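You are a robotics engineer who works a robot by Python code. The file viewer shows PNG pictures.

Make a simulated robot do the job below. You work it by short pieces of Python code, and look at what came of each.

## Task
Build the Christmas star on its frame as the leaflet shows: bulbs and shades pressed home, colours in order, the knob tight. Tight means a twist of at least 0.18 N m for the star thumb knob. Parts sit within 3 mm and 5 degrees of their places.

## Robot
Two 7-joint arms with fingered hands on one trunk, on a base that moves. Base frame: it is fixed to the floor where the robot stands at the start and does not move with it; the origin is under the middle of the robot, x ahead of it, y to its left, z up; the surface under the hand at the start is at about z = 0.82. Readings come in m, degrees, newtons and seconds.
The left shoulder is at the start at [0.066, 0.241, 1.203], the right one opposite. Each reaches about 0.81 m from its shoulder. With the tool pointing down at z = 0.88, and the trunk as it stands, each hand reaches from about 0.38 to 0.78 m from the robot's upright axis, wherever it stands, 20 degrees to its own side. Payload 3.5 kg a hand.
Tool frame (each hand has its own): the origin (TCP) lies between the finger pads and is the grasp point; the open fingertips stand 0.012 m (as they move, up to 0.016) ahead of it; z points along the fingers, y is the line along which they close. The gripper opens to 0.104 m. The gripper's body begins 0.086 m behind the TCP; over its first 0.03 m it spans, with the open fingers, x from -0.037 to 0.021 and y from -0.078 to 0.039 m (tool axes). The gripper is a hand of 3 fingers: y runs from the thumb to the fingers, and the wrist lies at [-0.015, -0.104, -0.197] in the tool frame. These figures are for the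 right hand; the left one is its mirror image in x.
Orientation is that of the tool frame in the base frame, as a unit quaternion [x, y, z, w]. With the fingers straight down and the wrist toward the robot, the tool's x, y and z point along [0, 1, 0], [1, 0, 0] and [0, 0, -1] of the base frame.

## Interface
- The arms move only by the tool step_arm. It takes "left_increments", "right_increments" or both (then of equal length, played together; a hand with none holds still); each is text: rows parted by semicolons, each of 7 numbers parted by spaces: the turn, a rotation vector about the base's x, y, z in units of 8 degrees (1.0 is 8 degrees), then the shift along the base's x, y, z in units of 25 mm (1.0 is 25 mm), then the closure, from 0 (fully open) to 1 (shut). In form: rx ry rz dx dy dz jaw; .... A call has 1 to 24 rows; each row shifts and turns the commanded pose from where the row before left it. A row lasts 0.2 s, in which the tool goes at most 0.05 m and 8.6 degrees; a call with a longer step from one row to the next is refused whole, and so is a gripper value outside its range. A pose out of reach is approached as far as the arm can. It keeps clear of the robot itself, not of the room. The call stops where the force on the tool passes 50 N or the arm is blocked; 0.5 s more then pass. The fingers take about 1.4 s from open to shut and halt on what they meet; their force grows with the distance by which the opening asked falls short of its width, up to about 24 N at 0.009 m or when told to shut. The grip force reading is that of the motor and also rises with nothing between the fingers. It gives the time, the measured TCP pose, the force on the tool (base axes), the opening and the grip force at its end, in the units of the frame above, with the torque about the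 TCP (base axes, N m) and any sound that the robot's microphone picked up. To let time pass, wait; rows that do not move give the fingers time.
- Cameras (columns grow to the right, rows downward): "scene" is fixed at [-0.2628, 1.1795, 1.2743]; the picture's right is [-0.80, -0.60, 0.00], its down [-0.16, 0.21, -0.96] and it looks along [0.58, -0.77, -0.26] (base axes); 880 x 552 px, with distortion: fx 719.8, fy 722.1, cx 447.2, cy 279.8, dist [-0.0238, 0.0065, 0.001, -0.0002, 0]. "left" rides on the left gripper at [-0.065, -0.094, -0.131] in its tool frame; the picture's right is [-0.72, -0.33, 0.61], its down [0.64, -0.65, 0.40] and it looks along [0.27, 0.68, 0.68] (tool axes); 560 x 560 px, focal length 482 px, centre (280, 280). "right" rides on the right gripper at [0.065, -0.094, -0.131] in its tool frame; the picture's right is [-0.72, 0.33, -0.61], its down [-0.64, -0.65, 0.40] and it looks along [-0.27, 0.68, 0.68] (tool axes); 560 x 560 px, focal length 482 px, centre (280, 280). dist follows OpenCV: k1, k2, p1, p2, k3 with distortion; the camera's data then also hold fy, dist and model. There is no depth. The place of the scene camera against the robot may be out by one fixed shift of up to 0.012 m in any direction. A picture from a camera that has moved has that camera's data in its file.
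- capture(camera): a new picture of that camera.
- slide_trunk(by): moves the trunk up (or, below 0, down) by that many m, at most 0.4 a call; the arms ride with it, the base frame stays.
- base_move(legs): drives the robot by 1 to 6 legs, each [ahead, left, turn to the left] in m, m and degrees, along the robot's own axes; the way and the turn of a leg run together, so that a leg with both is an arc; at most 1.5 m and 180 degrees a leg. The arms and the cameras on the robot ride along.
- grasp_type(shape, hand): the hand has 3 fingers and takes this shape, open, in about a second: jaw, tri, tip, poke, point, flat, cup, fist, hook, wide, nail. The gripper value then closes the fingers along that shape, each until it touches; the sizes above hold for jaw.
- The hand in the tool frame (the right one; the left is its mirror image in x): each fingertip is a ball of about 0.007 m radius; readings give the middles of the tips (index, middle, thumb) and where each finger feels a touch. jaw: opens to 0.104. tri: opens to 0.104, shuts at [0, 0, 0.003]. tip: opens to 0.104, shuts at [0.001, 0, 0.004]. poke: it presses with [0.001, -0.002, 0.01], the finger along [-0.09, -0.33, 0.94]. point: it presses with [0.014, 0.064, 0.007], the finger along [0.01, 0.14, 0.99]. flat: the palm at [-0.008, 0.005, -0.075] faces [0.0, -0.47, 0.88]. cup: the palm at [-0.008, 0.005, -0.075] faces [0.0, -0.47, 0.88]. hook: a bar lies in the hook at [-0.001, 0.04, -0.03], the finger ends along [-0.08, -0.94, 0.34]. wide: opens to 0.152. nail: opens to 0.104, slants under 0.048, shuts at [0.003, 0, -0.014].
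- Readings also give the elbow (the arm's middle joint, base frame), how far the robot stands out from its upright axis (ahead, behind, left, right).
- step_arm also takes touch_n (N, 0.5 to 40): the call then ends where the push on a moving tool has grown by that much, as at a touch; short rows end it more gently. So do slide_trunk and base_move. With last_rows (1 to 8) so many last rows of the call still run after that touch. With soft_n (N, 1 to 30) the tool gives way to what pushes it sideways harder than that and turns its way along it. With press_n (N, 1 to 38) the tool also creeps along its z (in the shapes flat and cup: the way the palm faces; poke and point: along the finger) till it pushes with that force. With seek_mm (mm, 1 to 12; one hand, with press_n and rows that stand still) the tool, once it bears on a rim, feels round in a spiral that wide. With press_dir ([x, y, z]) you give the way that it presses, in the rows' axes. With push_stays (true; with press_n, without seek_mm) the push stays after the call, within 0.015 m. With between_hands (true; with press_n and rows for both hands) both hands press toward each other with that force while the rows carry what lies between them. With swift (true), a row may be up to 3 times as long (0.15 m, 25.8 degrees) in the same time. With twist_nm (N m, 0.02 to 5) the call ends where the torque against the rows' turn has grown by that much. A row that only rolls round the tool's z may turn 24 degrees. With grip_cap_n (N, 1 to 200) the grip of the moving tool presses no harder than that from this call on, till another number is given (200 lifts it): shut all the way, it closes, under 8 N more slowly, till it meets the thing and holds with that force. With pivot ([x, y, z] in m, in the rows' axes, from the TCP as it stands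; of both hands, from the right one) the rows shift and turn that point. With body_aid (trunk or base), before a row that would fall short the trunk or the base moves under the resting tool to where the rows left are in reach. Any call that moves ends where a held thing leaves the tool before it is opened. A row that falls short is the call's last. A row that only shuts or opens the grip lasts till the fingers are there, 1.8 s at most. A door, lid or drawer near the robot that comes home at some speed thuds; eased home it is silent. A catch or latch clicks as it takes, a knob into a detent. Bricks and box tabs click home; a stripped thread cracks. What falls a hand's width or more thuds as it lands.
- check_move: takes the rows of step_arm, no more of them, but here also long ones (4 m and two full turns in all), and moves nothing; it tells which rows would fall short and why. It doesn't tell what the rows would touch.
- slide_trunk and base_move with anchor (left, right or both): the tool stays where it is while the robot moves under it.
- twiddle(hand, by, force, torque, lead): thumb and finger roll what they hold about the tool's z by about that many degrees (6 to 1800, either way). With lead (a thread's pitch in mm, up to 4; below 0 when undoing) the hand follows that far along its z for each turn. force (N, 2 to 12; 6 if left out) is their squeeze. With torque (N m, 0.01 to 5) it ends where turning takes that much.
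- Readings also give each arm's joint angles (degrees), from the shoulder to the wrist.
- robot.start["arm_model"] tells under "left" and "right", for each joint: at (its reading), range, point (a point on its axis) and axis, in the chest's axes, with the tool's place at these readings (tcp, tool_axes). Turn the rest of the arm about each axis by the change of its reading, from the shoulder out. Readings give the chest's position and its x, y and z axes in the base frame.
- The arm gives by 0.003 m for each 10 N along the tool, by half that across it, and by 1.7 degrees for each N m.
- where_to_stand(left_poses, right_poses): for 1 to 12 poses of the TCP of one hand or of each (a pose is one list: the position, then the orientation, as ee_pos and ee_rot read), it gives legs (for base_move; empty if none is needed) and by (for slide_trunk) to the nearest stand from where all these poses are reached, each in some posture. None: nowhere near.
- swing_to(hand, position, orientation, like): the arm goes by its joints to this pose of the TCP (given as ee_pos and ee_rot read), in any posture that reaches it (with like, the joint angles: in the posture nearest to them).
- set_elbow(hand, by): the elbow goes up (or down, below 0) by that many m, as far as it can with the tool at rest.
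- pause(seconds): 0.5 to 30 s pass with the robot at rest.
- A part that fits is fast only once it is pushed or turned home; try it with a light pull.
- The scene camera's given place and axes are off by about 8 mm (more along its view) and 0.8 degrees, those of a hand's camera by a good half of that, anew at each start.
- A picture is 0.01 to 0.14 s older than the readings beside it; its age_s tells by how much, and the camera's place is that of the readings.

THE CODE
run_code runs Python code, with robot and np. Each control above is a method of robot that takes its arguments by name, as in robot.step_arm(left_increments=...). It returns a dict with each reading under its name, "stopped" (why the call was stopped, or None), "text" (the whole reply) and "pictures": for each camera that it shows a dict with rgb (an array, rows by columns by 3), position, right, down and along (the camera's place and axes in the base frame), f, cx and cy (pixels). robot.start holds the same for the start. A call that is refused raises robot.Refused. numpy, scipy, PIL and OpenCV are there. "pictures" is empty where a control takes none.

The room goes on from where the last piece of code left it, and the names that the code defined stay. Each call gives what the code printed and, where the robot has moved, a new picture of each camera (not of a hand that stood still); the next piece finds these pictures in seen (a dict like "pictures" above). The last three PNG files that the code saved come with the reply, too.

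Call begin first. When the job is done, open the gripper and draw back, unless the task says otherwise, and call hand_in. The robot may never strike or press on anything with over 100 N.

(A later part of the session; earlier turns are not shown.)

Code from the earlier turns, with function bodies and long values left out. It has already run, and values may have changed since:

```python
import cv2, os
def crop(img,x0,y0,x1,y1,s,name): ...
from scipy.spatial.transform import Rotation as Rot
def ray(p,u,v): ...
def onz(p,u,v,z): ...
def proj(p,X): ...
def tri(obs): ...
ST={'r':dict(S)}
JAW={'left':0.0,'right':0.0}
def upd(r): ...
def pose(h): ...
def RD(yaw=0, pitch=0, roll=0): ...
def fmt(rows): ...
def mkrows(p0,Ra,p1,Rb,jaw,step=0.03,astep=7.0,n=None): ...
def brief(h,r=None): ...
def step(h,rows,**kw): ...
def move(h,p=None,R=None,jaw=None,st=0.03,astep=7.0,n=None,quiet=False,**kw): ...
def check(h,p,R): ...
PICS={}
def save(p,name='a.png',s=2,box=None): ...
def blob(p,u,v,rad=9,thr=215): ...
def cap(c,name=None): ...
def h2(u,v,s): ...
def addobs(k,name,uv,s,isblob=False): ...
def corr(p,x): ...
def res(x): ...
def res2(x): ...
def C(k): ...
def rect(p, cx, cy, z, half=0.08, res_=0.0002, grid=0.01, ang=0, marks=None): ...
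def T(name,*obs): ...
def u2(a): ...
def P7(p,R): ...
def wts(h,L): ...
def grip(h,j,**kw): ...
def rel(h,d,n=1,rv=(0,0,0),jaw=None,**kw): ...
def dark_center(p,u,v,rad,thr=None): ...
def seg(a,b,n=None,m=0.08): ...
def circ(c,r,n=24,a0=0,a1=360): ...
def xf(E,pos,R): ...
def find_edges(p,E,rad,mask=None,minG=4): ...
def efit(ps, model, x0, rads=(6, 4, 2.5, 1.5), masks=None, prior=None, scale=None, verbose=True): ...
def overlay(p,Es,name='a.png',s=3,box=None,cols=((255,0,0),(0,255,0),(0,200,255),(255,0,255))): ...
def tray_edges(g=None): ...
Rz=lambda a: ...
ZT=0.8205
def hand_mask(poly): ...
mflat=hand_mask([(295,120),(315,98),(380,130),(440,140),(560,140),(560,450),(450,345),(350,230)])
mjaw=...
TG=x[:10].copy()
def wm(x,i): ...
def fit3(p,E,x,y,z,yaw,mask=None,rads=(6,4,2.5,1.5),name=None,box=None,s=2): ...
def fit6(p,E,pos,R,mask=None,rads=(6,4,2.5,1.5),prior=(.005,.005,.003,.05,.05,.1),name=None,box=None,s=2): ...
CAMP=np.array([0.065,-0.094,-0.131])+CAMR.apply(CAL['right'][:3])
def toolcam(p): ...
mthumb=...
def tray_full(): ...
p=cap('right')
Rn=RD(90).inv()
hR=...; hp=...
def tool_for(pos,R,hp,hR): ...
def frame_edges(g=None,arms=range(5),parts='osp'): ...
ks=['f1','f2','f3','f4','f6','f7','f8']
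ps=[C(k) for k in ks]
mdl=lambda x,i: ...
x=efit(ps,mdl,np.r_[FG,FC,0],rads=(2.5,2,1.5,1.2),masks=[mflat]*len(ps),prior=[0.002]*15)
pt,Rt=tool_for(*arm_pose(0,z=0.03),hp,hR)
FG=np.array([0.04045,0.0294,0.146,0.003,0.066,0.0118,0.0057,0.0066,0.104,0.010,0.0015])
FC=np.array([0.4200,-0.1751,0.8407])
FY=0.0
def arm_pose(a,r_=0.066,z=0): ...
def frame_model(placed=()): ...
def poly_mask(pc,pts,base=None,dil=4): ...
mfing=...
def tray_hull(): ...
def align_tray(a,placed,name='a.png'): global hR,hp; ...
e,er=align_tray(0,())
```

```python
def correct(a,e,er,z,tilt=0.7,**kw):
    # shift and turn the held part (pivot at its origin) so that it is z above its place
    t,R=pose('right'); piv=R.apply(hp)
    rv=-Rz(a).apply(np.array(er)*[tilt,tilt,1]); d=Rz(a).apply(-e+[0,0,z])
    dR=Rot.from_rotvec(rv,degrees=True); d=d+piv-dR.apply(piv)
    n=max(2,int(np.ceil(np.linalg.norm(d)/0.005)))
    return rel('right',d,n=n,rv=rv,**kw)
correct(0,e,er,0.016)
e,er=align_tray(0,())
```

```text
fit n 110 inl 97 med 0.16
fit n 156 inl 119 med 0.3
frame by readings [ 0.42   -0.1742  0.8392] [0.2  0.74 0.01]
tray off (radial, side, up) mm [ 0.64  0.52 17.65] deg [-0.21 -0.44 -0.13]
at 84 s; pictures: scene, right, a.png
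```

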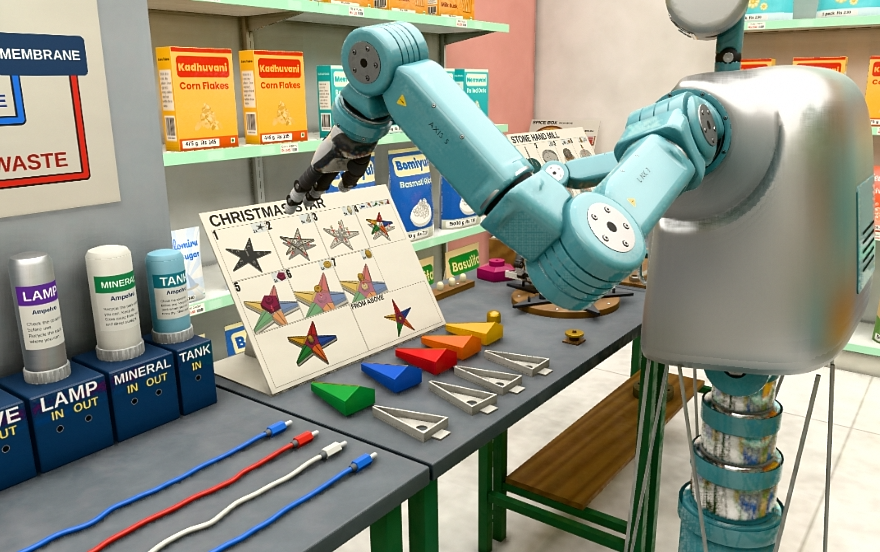

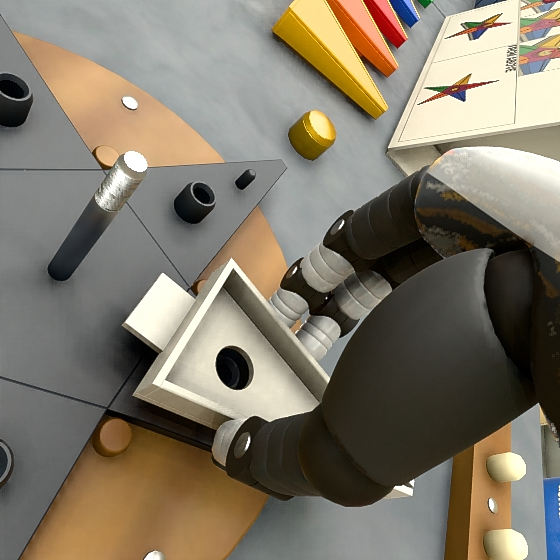

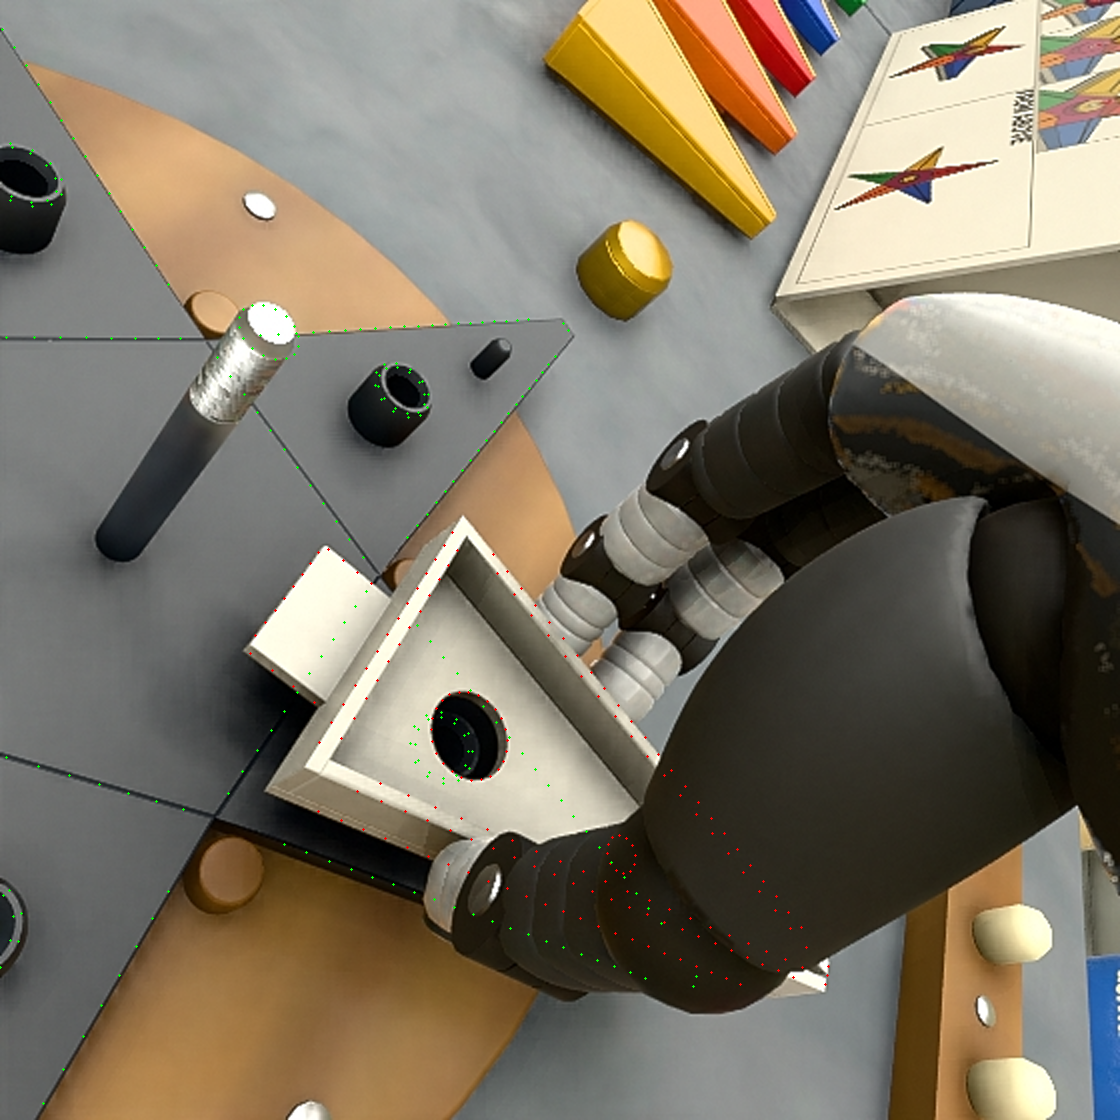

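```python
PICS['c1']=cap('right')
correct(0,e*[0.8,0.8,1],er,0.015,tilt=0.3)
r=rel('right',[0,0,-0.018],n=12,touch_n=3); brief('right')
e,er=align_tray(0,()); print(ST['r']['right_mean force'])
```

```text
right t 87.6 pos [ 0.4958 -0.1741  0.8532] yaw 89.7 z [-0.008 -0.004 -1.   ] F [-0.3, 0.7, 1.4] M [0.02, -0.01, 0.03] gap 0.0359 gf 8.2 stopped stopped in row 12 (right hand): the force on the tool changed by as much as was asked; the commanded pose now lies on the row's line, as far along as the tool got
fit n 102 inl 93 med 0.19
fit n 150 inl 108 med 0.24
frame by readings [ 0.42   -0.1758  0.8408] [-0.32 -0.37 -0.63]
tray off (radial, side, up) mm [ 0.43  0.75 -0.89] deg [0.36 0.11 0.55]
[0.08, -0.12, 1.32]
at 88 s; pictures: scene, right, a.png
```

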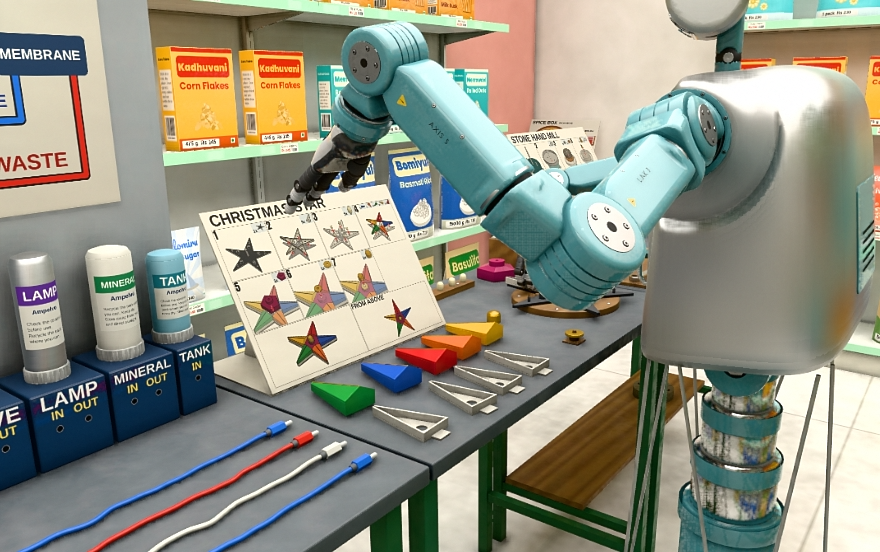

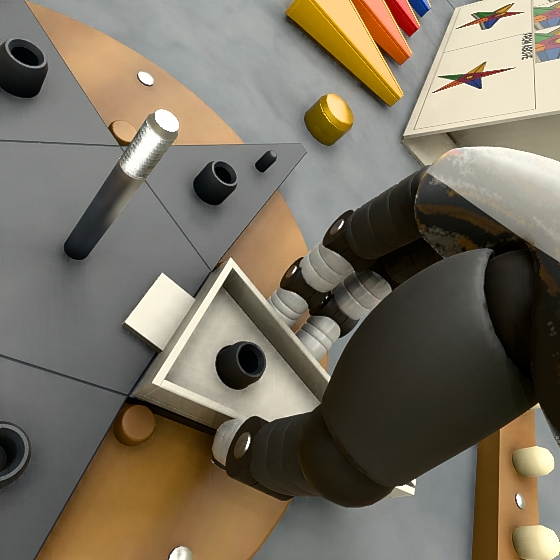

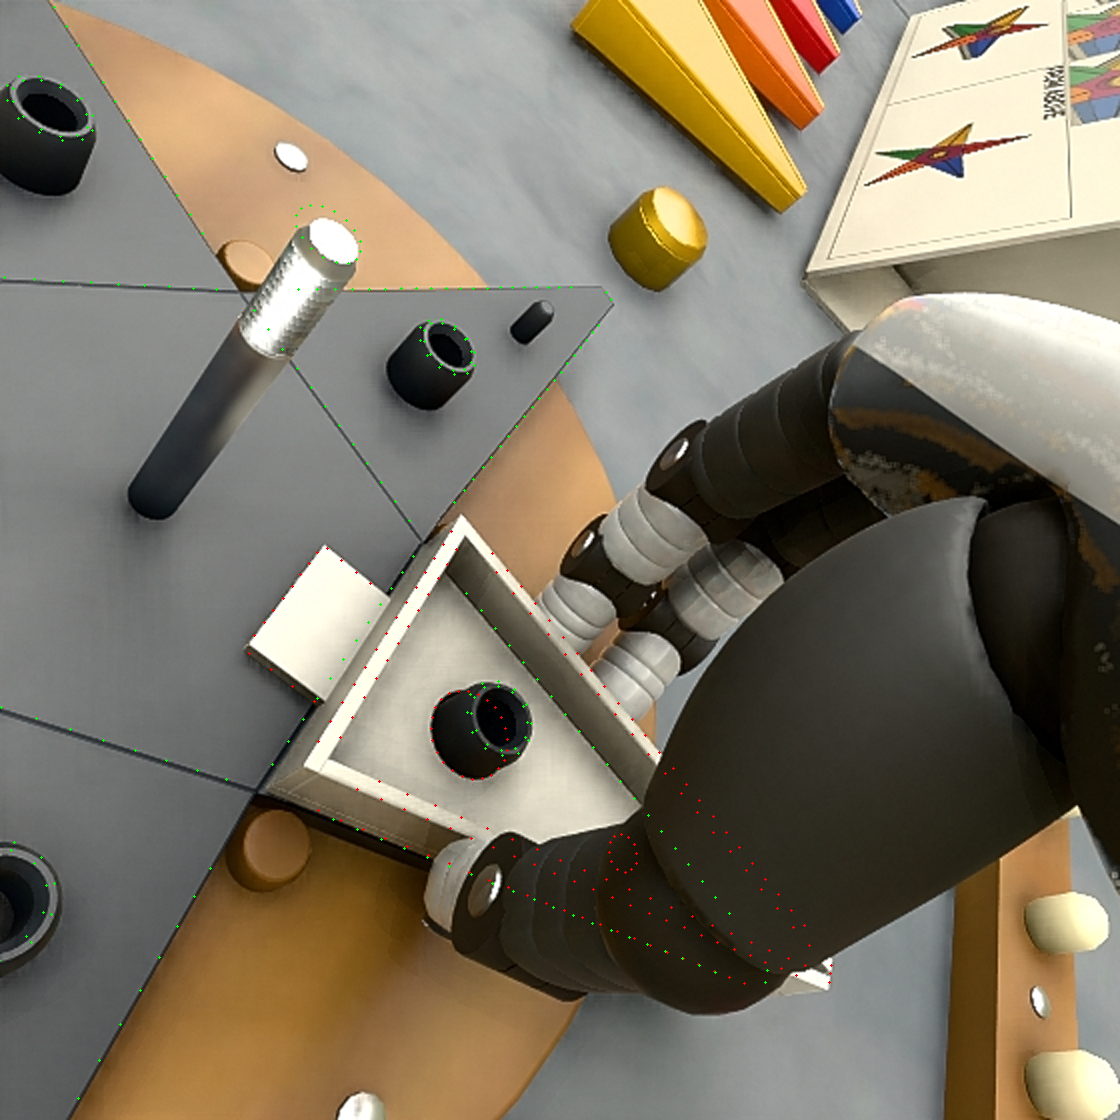

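```python
PICS['c2']=cap('right')
grip('right',0.48)
rel('right',[0,0,0.03],n=4); rel('right',[0,0,0.06],n=3)
move('right',[0.50,-0.17,0.95],RD(90,-10))
upd(robot.pause(seconds=0.5)); p=cap('right','c3')
def frame_model2(g,placed=()):
    hs,ri,ro,zs,rs_=g
    L=[circ([0,0,zs],rs_,16)]
    for i in range(5):
        a=(72*i+180)%360-180
        E=[circ([0.066,0,hs],ri,12),circ([0.066,0,hs],ro,12)]
        if a in placed: E+=[xf(tray_edges()[:121],[0.066,0,0],Rz(0))]
        else: E+=[frame_edges(arms=[0],parts='o'),seg([FG[0],FG[1],0],[FG[0],-FG[1],0],12)]
        L.append(xf(np.vstack(E),np.zeros(3),Rz(a)))
    return np.vstack(L)
save(p,'a.png',2)
save(PICS['c2'],'b.png',6,(50,90,250,270))
```

```text
right t 92.6 pos [ 0.4994 -0.1677  0.951 ] yaw 90.0 z [-0.006 -0.179 -0.984] F [-0.2, -0.5, -0.1] M [-0.03, 0.01, -0.05] gap 0.0534 gf 0.0 stopped None
at 93 s; pictures: scene, right, a.png, b.png
```

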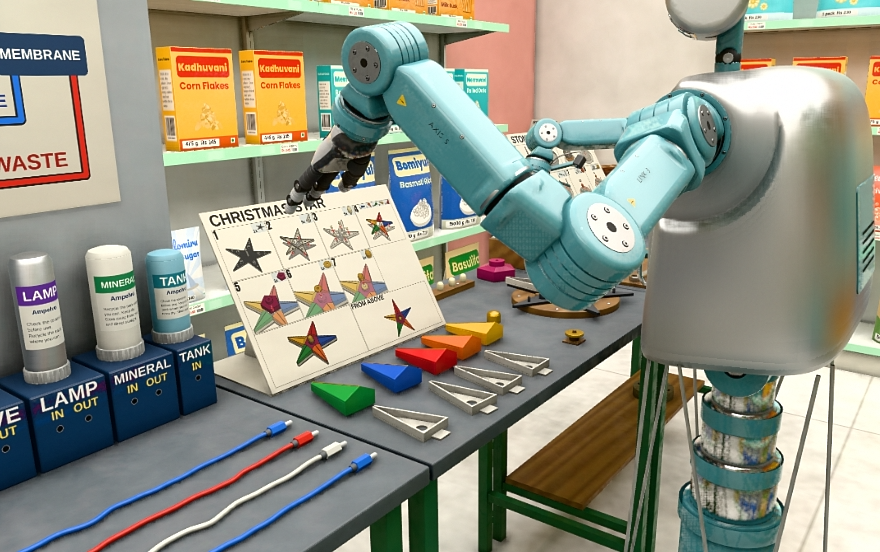

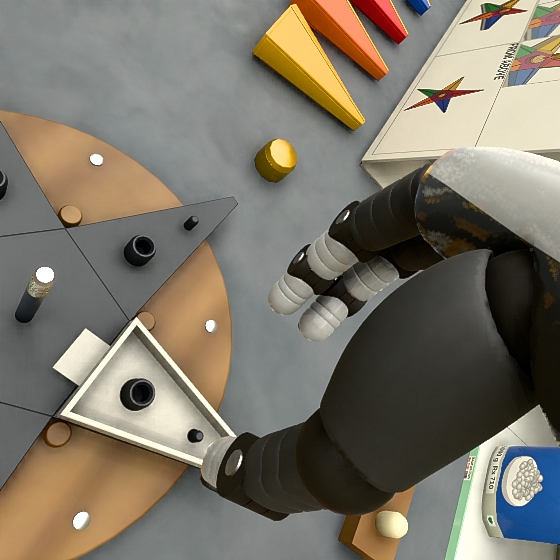

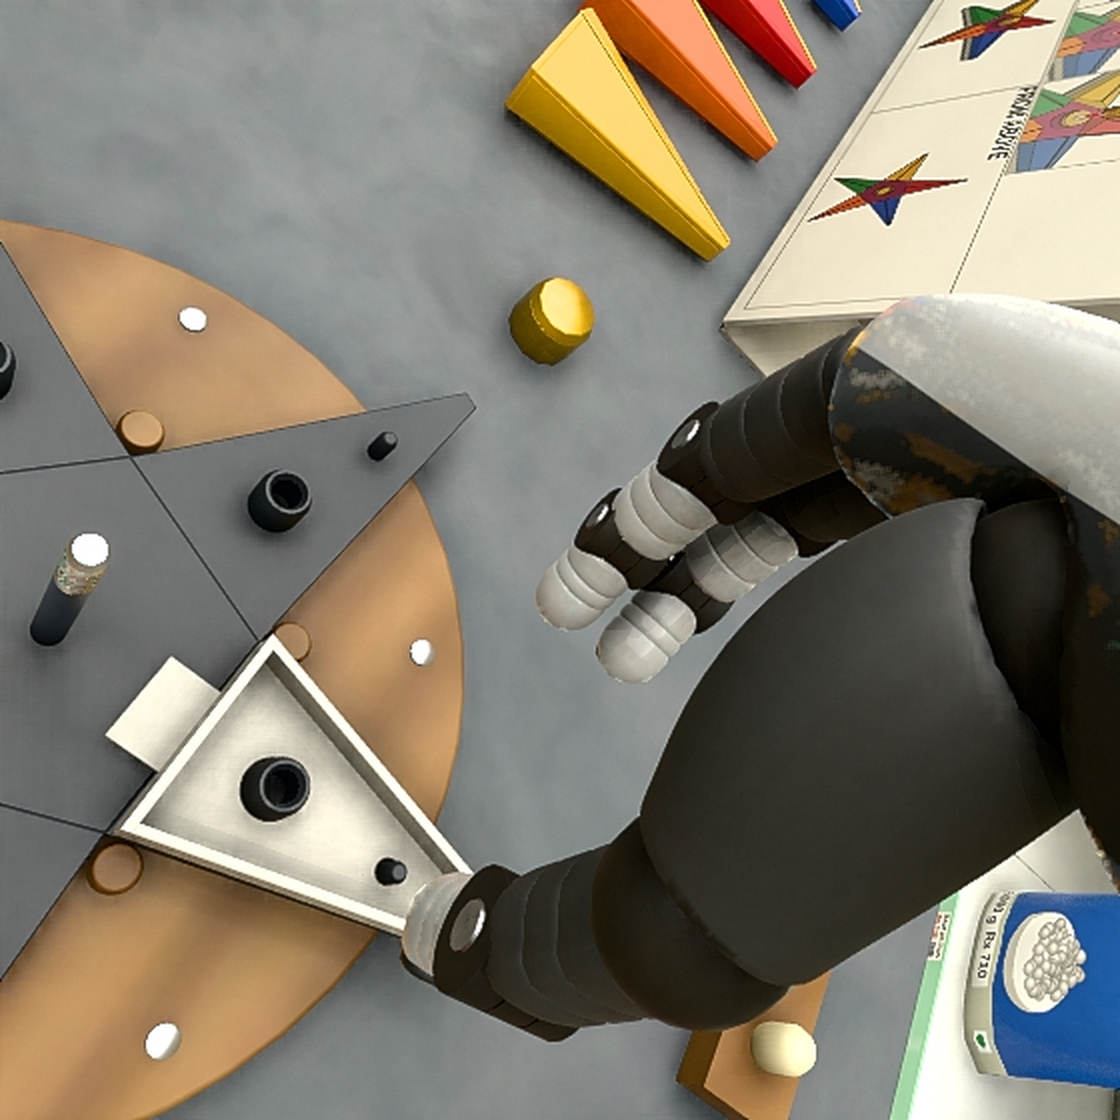

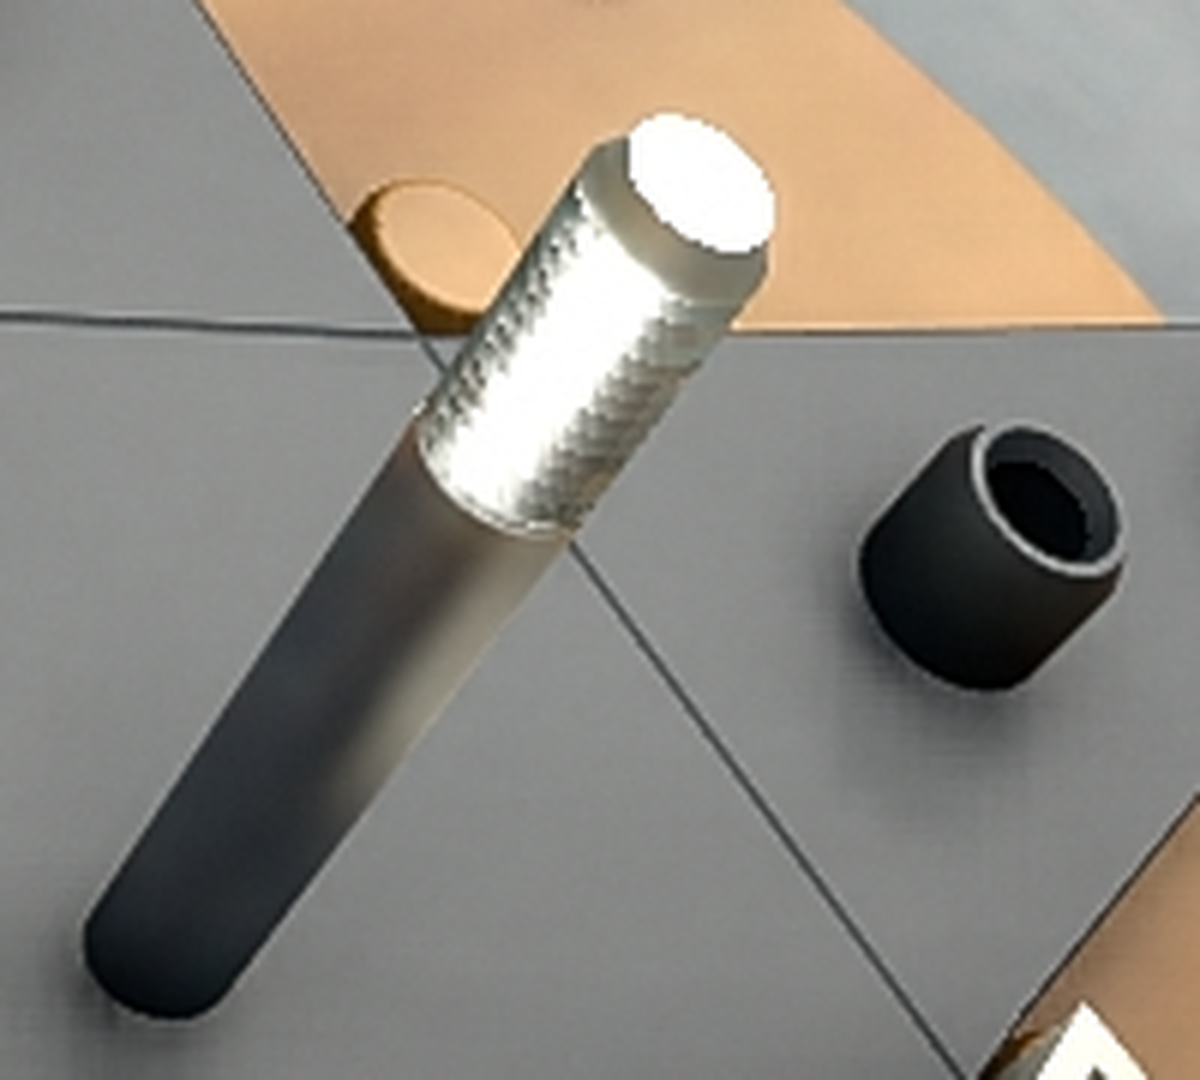

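```python
def cyl_sil(campos,c,r,z0,z1,n=8):
    d=np.array(campos[:2])-c[:2]; D=np.linalg.norm(d); b=np.arctan2(d[1],d[0]); al=np.arccos(min(1,r/D))
    return np.vstack([seg([c[0]+r*np.cos(b+s_*al),c[1]+r*np.sin(b+s_*al),z0],[c[0]+r*np.cos(b+s_*al),c[1]+r*np.sin(b+s_*al),z1],n,0) for s_ in(1,-1)])
def near_arc(campos,c,r,n=8,half=60):
    d=np.array(campos[:2])-c[:2]; b=np.degrees(np.arctan2(d[1],d[0])); return circ(c,r,n,b-half,b+half)
G2=np.array([0.0125,0.0057,0.0066,0.0643,0.003,0.004,0.0075,0.0588,-0.002,0.005])
def frame_model(placed=(),cam=None,g=None,bulbs=()):
    hs,ri,ro,zs,rst,rsd,rso,rj,zj,rjj=G2 if g is None else g
    L=[circ([0,0,zs],rst,20),cyl_sil(cam,np.zeros(3),rsd,0.004,0.047,12)]
    for i in range(5):
        a=(72*i+180)%360-180; c=0.066*u2(a)
        if a not in bulbs: L+=[circ(c+[0,0,hs],ri,12),circ(c+[0,0,hs],ro,12)]
        if a in placed: L+=[xf(tray_edges()[:117],c,Rz(a))]
        else: L+=[xf(np.vstack([frame_edges(arms=[0],parts='o'),seg([FG[0],FG[1],0],[FG[0],-FG[1],0],6)]),np.zeros(3),Rz(a)),near_arc(cam,c,rso),cyl_sil(cam,c,rso,0.002,0.008,3)]
        if a not in placed and (a+72+180)%360-180 not in placed: L+=[circ(rj*u2(a+36)+[0,0,zj],rjj,10)]
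    return np.vstack(L)
ks=['c1','c2','c3','f3','f8','f5','f2']; ps=[C(k) for k in ks]
mk=[]
for k,p in zip(ks,ps):
    if k in('c1','c2'): mk.append(poly_mask(toolcam(p),[hR.apply(P)+hp for P in tray_hull()],mfing))
    else: mk.append(mjaw if k=='c3' else mflat)
def mdl(x,i):
    q=x[10+6*i:16+6*i]
    return xf(frame_model((0,) if ks[i]=='c3' else (),ps[i]['position']-FC,x[:10]),FC+q[:3],Rot.from_rotvec(q[3:]*10))
x=efit(ps,mdl,np.r_[G2,np.zeros(6*len(ks))],rads=(6,4,2.5,2,1.5),masks=mk,prior=[0.002]*10+[.001,.001,.001,.0001,.0001,.0002]*len(ks))
print(x[:10]*1000); print(x[10:].reshape(-1,6)*[1000,1000,1000,573,573,573])
overlay(ps[1],[mdl(x,1)],'a.png',3.5,(0,20,320,320)); overlay(ps[0],[mdl(x,0)],'b.png',3.5,(0,50,320,350))
```

```text
fit n 2797 inl 2582 med 0.24
[12.9217  5.152   5.153  64.7115  3.0618  3.9293  7.4832 58.7188 -0.8298  5.0157]
[[ 0.5862 -0.104  -0.8527 -0.034  -0.0766 -0.0399]
 [ 0.3533  0.1957 -0.2385 -0.138  -0.0442 -0.2644]
 [-0.9546  0.0214  0.3898  0.0657 -0.0219 -0.2293]
 [-0.0362  0.0212 -0.325  -0.0061 -0.0159  0.0608]
 [ 0.0289  0.0059 -0.3575  0.0077  0.1137 -0.0032]
 [-0.116  -0.1514 -0.2505  0.0518  0.0259  0.0112]
 [ 0.1565  0.102  -0.1957 -0.0344  0.017   0.0518]]
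at 93 s; pictures: a.png, b.png
```

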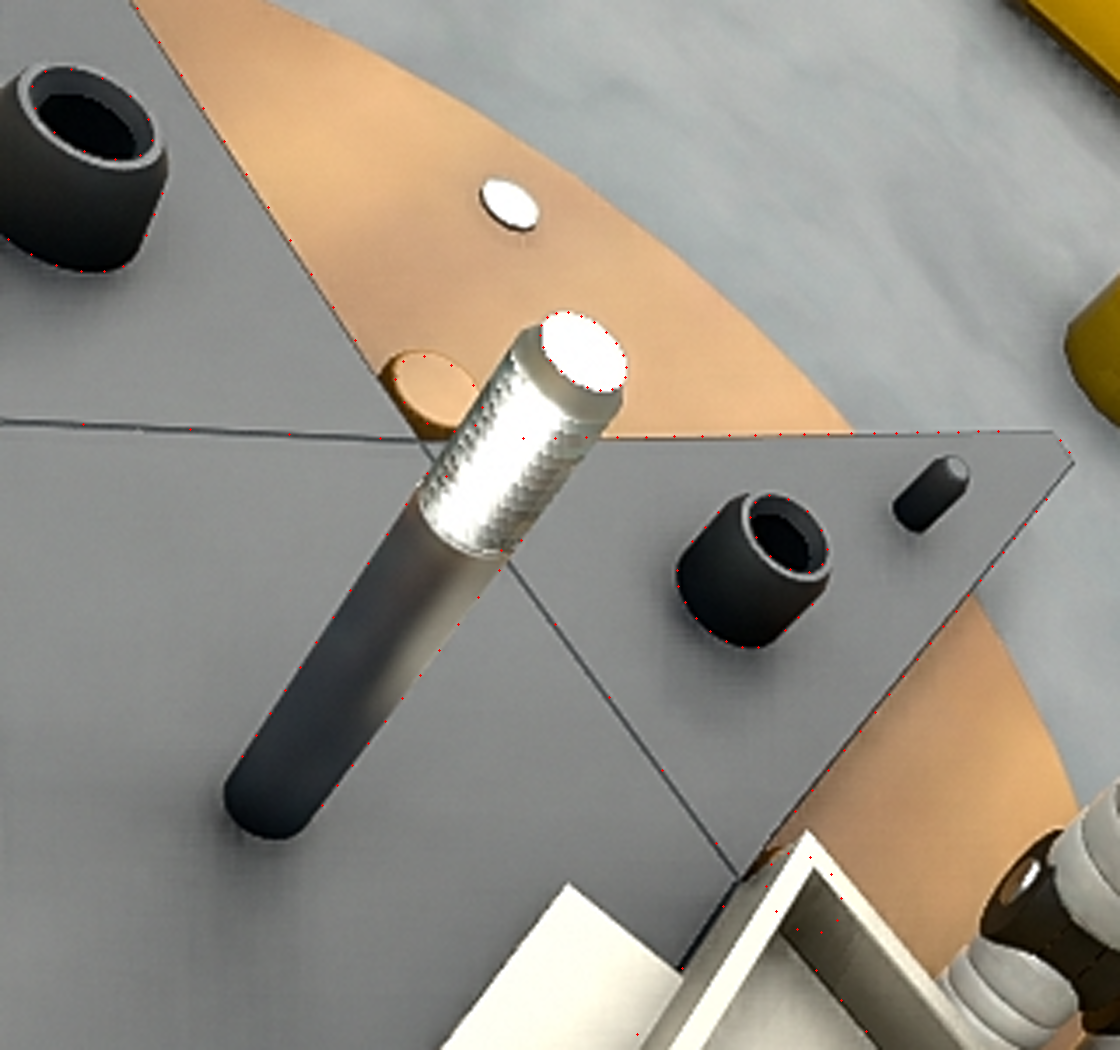

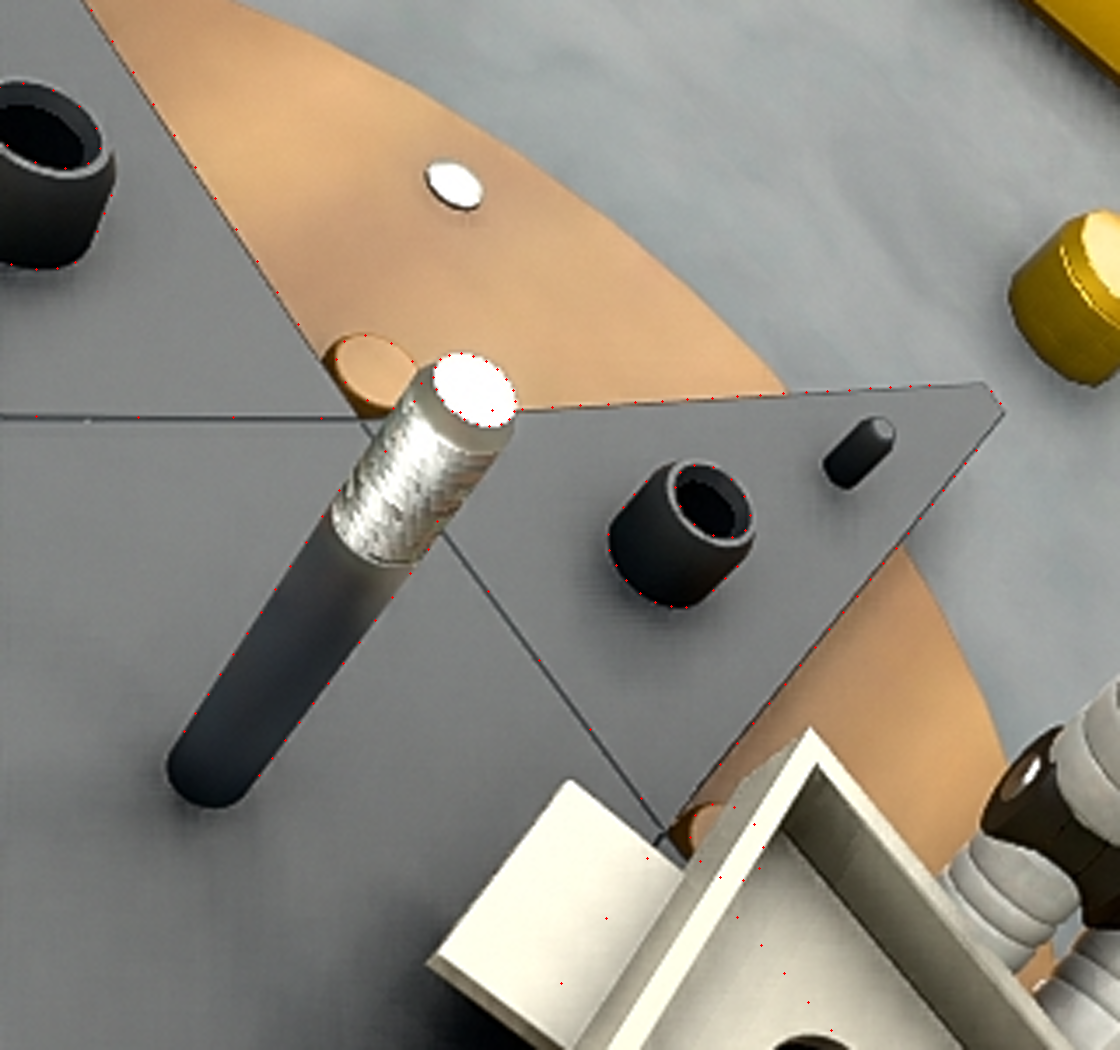

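```python
G2=np.array([0.013,0.00515,0.006,0.0647,0.00305,0.00393,0.0075,0.0587,-0.0008,0.005]); FC=np.array([0.4200,-0.1751,0.8405])
def locate_frame(tc,t,R,placed,mask,bulbs=(),model=None):
    fp0=R.inv().apply(FC-t); fR0=R.inv()*Rz(FY); cam=fR0.inv().apply(CAMP-fp0)
    E=frame_model(placed,cam,bulbs=bulbs) if model is None else model(cam)
    fp,fR=fit6(tc,E,fp0,fR0,mask,rads=(8,6,4,2.5,1.5),prior=(.002,.002,.001,.002,.002,.005))
    return fp,fR,E
def align_tray(a,placed,name='a.png'):
    global hp,hR
    upd(robot.pause(seconds=0.5)); p=cap('right'); tc=toolcam(p); t,R=pose('right')
    hp,hR=fit6(tc,tray_full(),hp,hR,mthumb,rads=(4,2.5,1.5))
    m=poly_mask(tc,[hR.apply(P)+hp for P in tray_hull()],mfing)
    fp,fR,E=locate_frame(tc,t,R,placed,m)
    overlay(tc,[xf(tray_full(),hp,hR),xf(E,fp,fR)],name,2)
    tp=fR.inv().apply(hp-fp); tR=fR.inv()*hR
    e=Rz(-a).apply(tp-0.066*u2(a)); er=(Rz(-a)*tR).as_rotvec(degrees=True)
    print('frame by readings',t+R.apply(fp),(R*fR).as_rotvec(degrees=True).round(2))
    print('tray off (radial, side, up) mm',(e*1000).round(2),'deg',er.round(2))
    return e,er
def checkpath(h,wps,start=None):
    p0,Ra=start or pose(h); rows=[]; idx=[]
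    per=max(1,24//len(wps))
    for p,R in wps:
        rows+=mkrows(p0,Ra,p,R,JAW[h],n=per); p0,Ra=np.array(p,float),R; idx.append(len(rows))
    return str(idx)+' '+robot.check_move(**{h+'_increments':fmt(rows)})['text'].split('\n')[0]
move('right',[0.34,0.10,0.94],RD(90))
print(checkpath('right',[([0.304,0.201,0.90],RD(90)),([0.304,0.201,0.834],RD(90))]))
print(checkpath('right',[([0.304,0.289,0.90],RD(90)),([0.304,0.289,0.834],RD(90))]))
```

```text
right t 95.7 pos [0.339  0.0952 0.9422] yaw 90.2 z [ 0.002  0.004 -1.   ] F [0.9, 0.1, -0.9] M [-0.02, 0.02, -0.01] gap 0.0534 gf 0.1 stopped None
[12, 24] every row is in reach
[12, 24] right hand would fall short: row 20, 24 (row 20: joint 2 at its end (1 is at the shoulder); short by 0.004 m and 0.0 degrees; the last pose is in reach with the trunk moved by -0.05 m; with body_aid the robot looks for a place from which the rows are in reach)
at 96 s; pictures: scene, right
```

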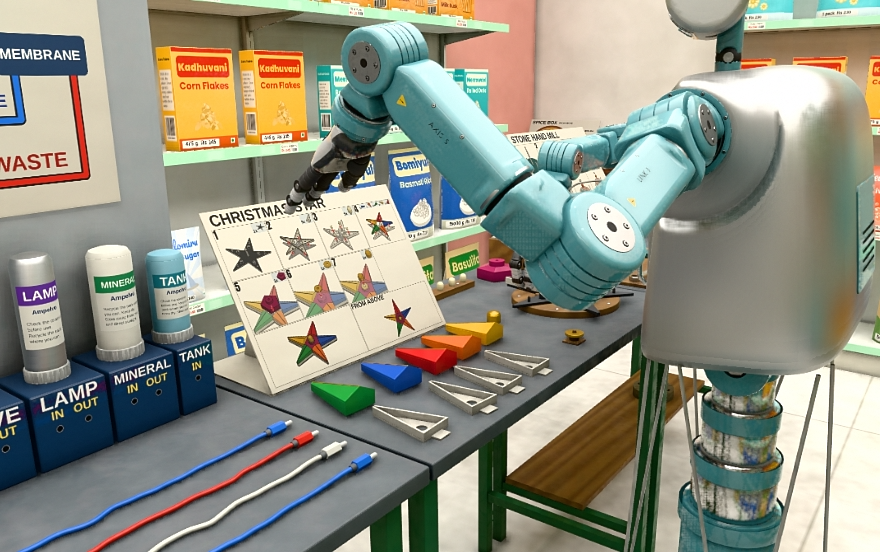

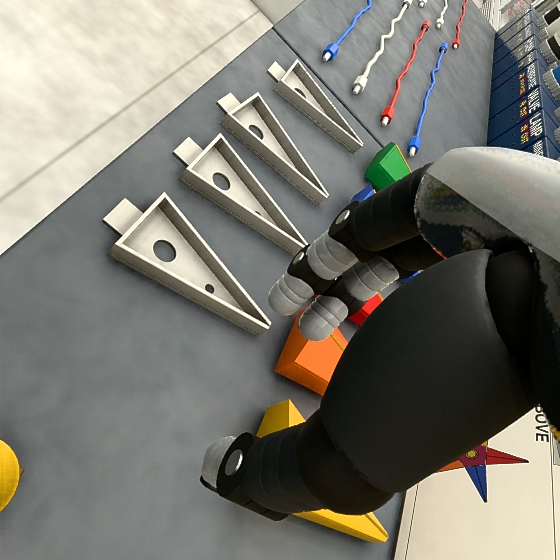

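```python
def hover_tray(x,y,yaw=0,z=0.865,name='a.png'):
    g=np.array([x,y,0])+0.0102*u2(yaw)
    move('right',g+[0,0,z+0.02],RD(90+yaw),jaw=0.4,quiet=True)
    move('right',g+[0,0,z],RD(90+yaw))
    upd(robot.pause(seconds=0.5)); p=cap('right'); t,R=pose('right'); tc=toolcam(p)
    tp,tR=fit6(tc,tray_full(),R.inv().apply(np.array([x,y,ZT])-t),R.inv()*Rz(yaw),mjaw,rads=(10,6,4,2.5,1.5),prior=(.005,.005,.001,.002,.002,.05),name=name)
    pos=t+R.apply(tp); yw=(R*tR).as_rotvec(degrees=True); print('tray',pos,yw)
    return pos,yw[2]
def pick_tray(pos,yaw,lift=0.03):
    global hp,hR
    t,R=pose('right'); g=pos+0.0102*u2(yaw)+[0,0,0.0135]; Rg=RD(90+yaw)
    d=g-t; rv=(Rg*R.inv()).as_rotvec(degrees=True)
    rel('right',[d[0],d[1],-0.004],n=2,rv=rv)
    r=rel('right',[0,0,d[2]+0.004],n=8,touch_n=2.0); brief('right')
    if r['stopped'] and pose('right')[0][2]>g[2]+0.003: print('STOPPED EARLY'); return False
    grip('right',1.0,grip_cap_n=8); r=rel('right',[0,0,0],n=2)
    r=rel('right',[0,0,lift],n=4); brief('right'); print(r.get('right_touch'))
    p=cap('right')
    hp,hR=fit6(toolcam(p),tray_full(),np.array([0.010,-0.001,0.0135]),Rn,mthumb,rads=(10,8,5,3,2,1.5),name='b.png',box=(100,240,440,520),s=2.5)
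    print('in hand',hp,(Rn.inv()*hR).as_rotvec(degrees=True)); return True
pos,yaw=hover_tray(0.2937,0.201)
```

```text
right t 97.9 pos [0.3042 0.2004 0.8637] yaw 89.8 z [-0.    -0.002 -1.   ] F [-0.1, 0.1, 0.2] M [-0.04, 0.05, 0.0] gap 0.0612 gf 0.1 stopped None
fit n 131 inl 119 med 0.04
tray [0.2924 0.2012 0.8202] [-0.0034 -0.0337  0.0212]
at 98 s; pictures: scene, right, a.png
```

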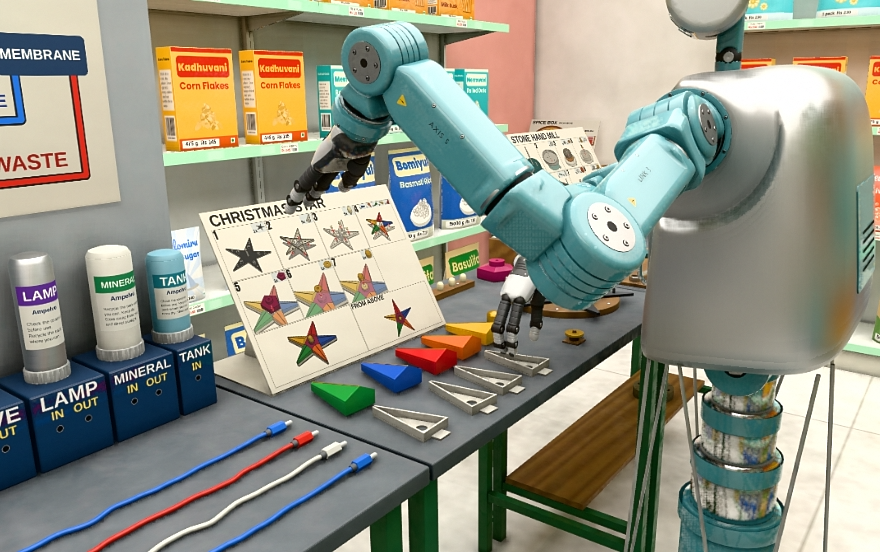

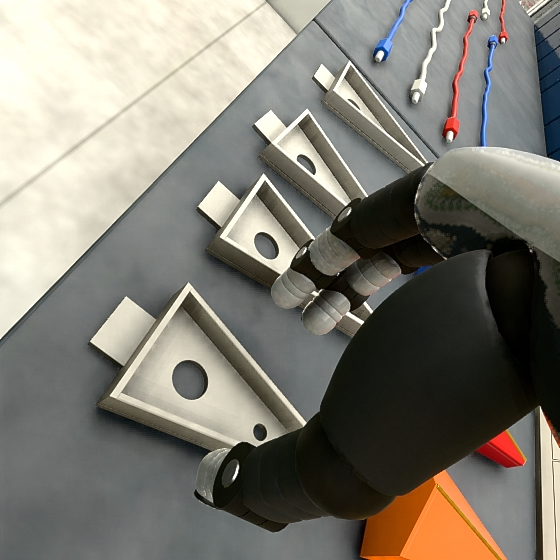

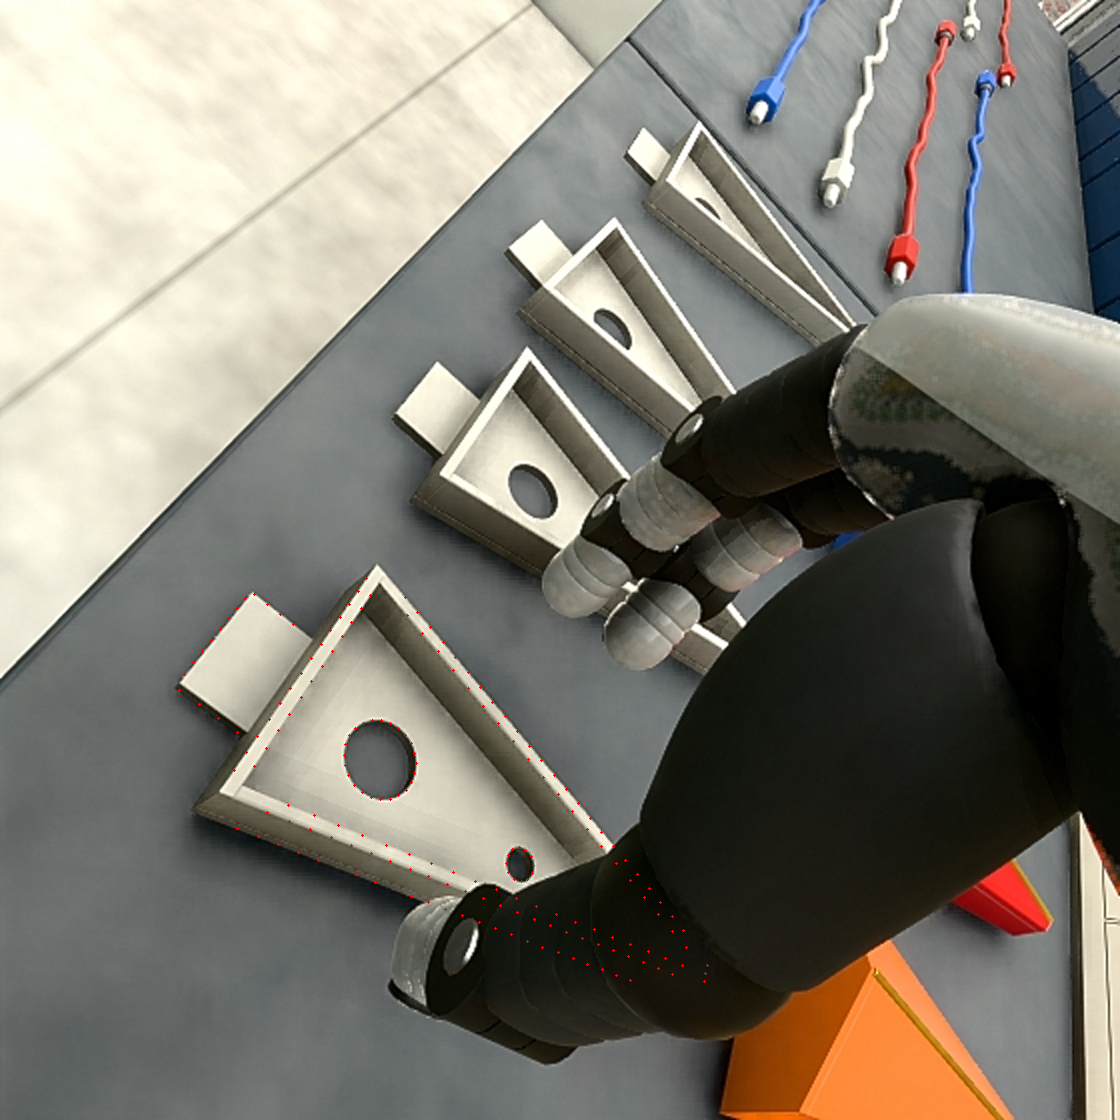

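```python
ok=pick_tray(pos,yaw)
if ok:
    move('right',[0.33,0.15,0.945],RD(90))
    move('right',[0.42,-0.05,0.945],RD(90))
    def path_to(a,turn,z=0.945,zend=0.0):
        pt,Rt=tool_for(*arm_pose(a,z=zend),hp,hR); t,R=pose('right')
        mid=(np.array([pt[0],pt[1],z])+t)/2
        return [(mid,Rz(turn/2)*R),([pt[0],pt[1],z],Rt),(pt,Rt)]
    for a,turn in((72,72),(144,144),(144,-216),(-144,-144),(-72,-72)):
        print(a,turn,checkpath('right',path_to(a,turn)))
```

```text
right t 101.1 pos [0.3025 0.2024 0.8323] yaw 89.5 z [-0.004  0.002 -1.   ] F [-0.2, 0.6, 0.8] M [-0.04, -0.03, 0.01] gap 0.0612 gf 0.0 stopped None
right t 104.7 pos [0.3028 0.2012 0.8633] yaw 89.5 z [-0.004  0.002 -1.   ] F [0.6, -0.2, 0.0] M [0.0, -0.04, 0.02] gap 0.0359 gf 8.1 stopped None
[[0.0077, 0.019, 0.004], [-0.0103, 0.0159, 0.0031], [0.0008, -0.0227, 0.0028]]
fit n 110 inl 103 med 0.23
in hand [ 0.0106 -0.0022  0.0119] [ 0.3743 -0.7112  0.691 ]
right t 106.0 pos [0.3299 0.1516 0.942 ] yaw 90.2 z [-0.004  0.002 -1.   ] F [-1.0, 0.2, -0.4] M [0.0, 0.0, -0.04] gap 0.0359 gf 7.9 stopped None
right t 108.1 pos [ 0.4182 -0.0497  0.9487] yaw 90.1 z [ 0.    -0.002 -1.   ] F [-0.2, 0.0, 0.6] M [0.02, 0.02, 0.0] gap 0.036 gf 7.7 stopped None
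72 72 [8, 16, 24] every row is in reach
144 144 [8, 16, 24] every row is in reach
144 -216 [8, 16, 24] right hand would fall short: row 12, 13, 14, 15, 16, 17, 18, 19, 20, 21, 22, 23, 24 (row 12: joint 6, 7 at its end (1 is at the shoulder); short by 0.002 m and 4.0 degrees; another posture of the arm reaches the last pose; with body_aid the robot looks for a place from which the rows are in reach)
-144 -144 [8, 16, 24] right hand would fall short: row 10, 11, 12, 13 (row 10: joint 4 at its end (1 is at the shoulder); short by 0.004 m and 2.0 degrees; another posture of the arm reaches the last pose; with body_aid the robot looks for a place from which the rows are in reach)
-72 -72 [8, 16, 24] every row is in reach
at 108 s; pictures: scene, right, b.png
```

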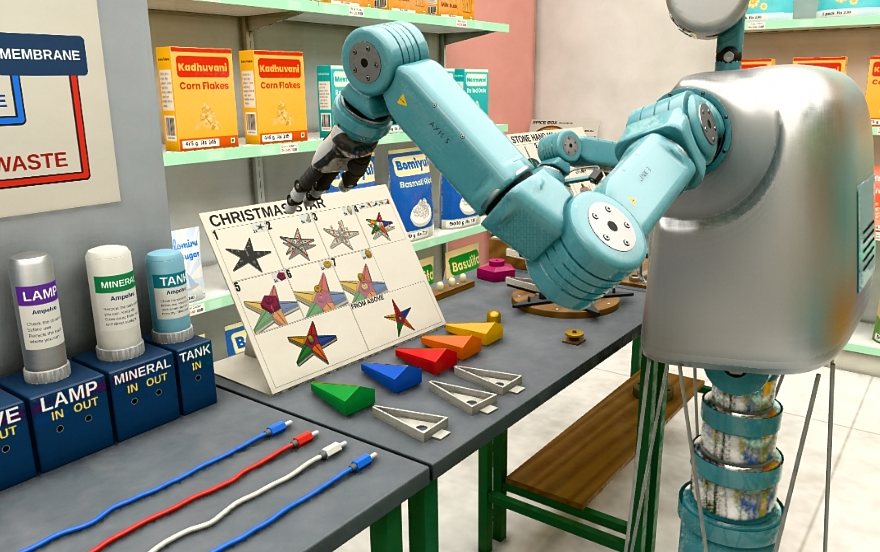

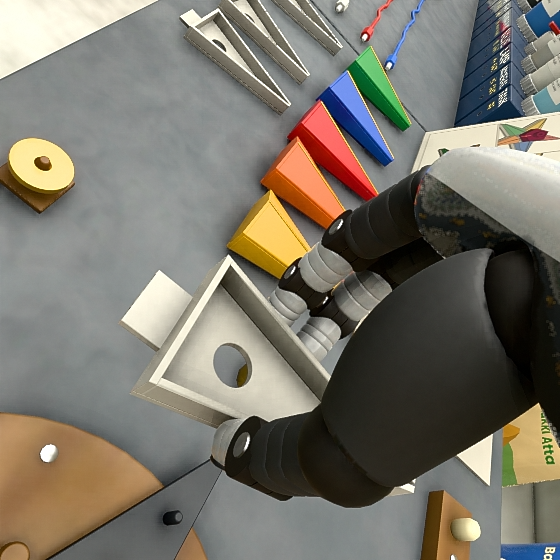

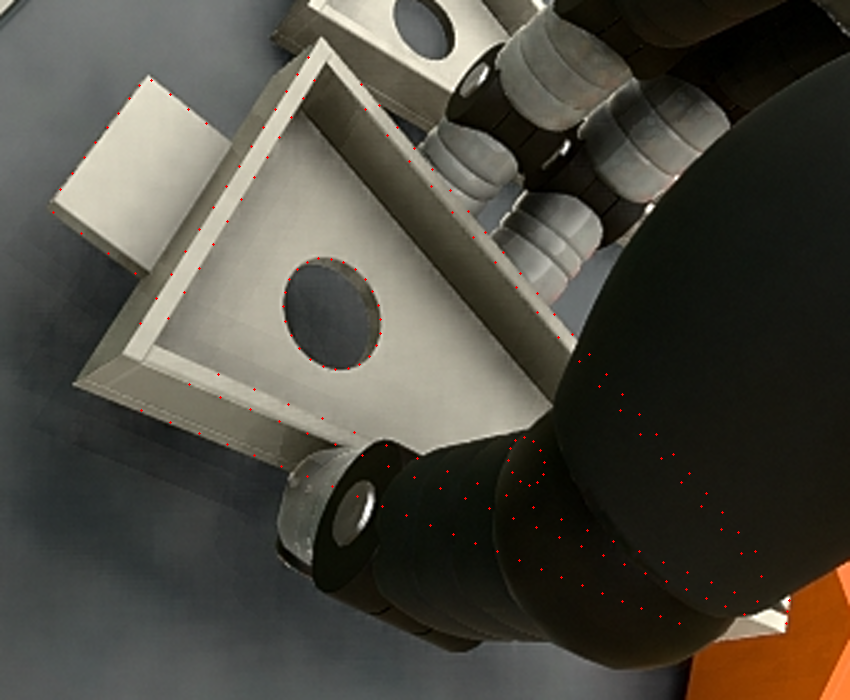

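```python
def go_path(wps,st=0.03):
    for p,R in wps:
        r=move('right',p,R,st=st,quiet=True)
        if r['stopped']: print('stopped',r['stopped']); break
    brief('right'); print(ST['r']['right_joint angles'],ST['r']['right_elbow'])
    return r
placed=[0]
a=144
go_path(path_to(a,144,zend=0.03))
e,er=align_tray(a,placed)
correct(a,e,er,0.018)
e,er=align_tray(a,placed)
```

```text
right t 114.4 pos [ 0.3542 -0.1308  0.8806] yaw -126.4 z [ 0.016 -0.003 -1.   ] F [0.3, -0.3, -0.4] M [0.03, -0.04, -0.01] gap 0.0345 gf 8.0 stopped None
[96.9, 14.6, -113.6, 101.4, 104.1, -98.2, -148.1] [0.3642, -0.2907, 1.1899]
fit n 111 inl 94 med 0.17
fit n 202 inl 173 med 0.27
frame by readings [ 0.4197 -0.1755  0.8402] [ 0.03 -0.03 -0.28]
tray off (radial, side, up) mm [ 2.34  0.38 28.52] deg [-1.05  0.82  0.49]
fit n 111 inl 92 med 0.17
fit n 219 inl 191 med 0.23
frame by readings [ 0.4194 -0.1755  0.8397] [ 0.13  0.06 -0.38]
tray off (radial, side, up) mm [-1.22 -1.05 18.97] deg [-0.58  0.53 -0.08]
at 116 s; pictures: scene, right, a.png
```

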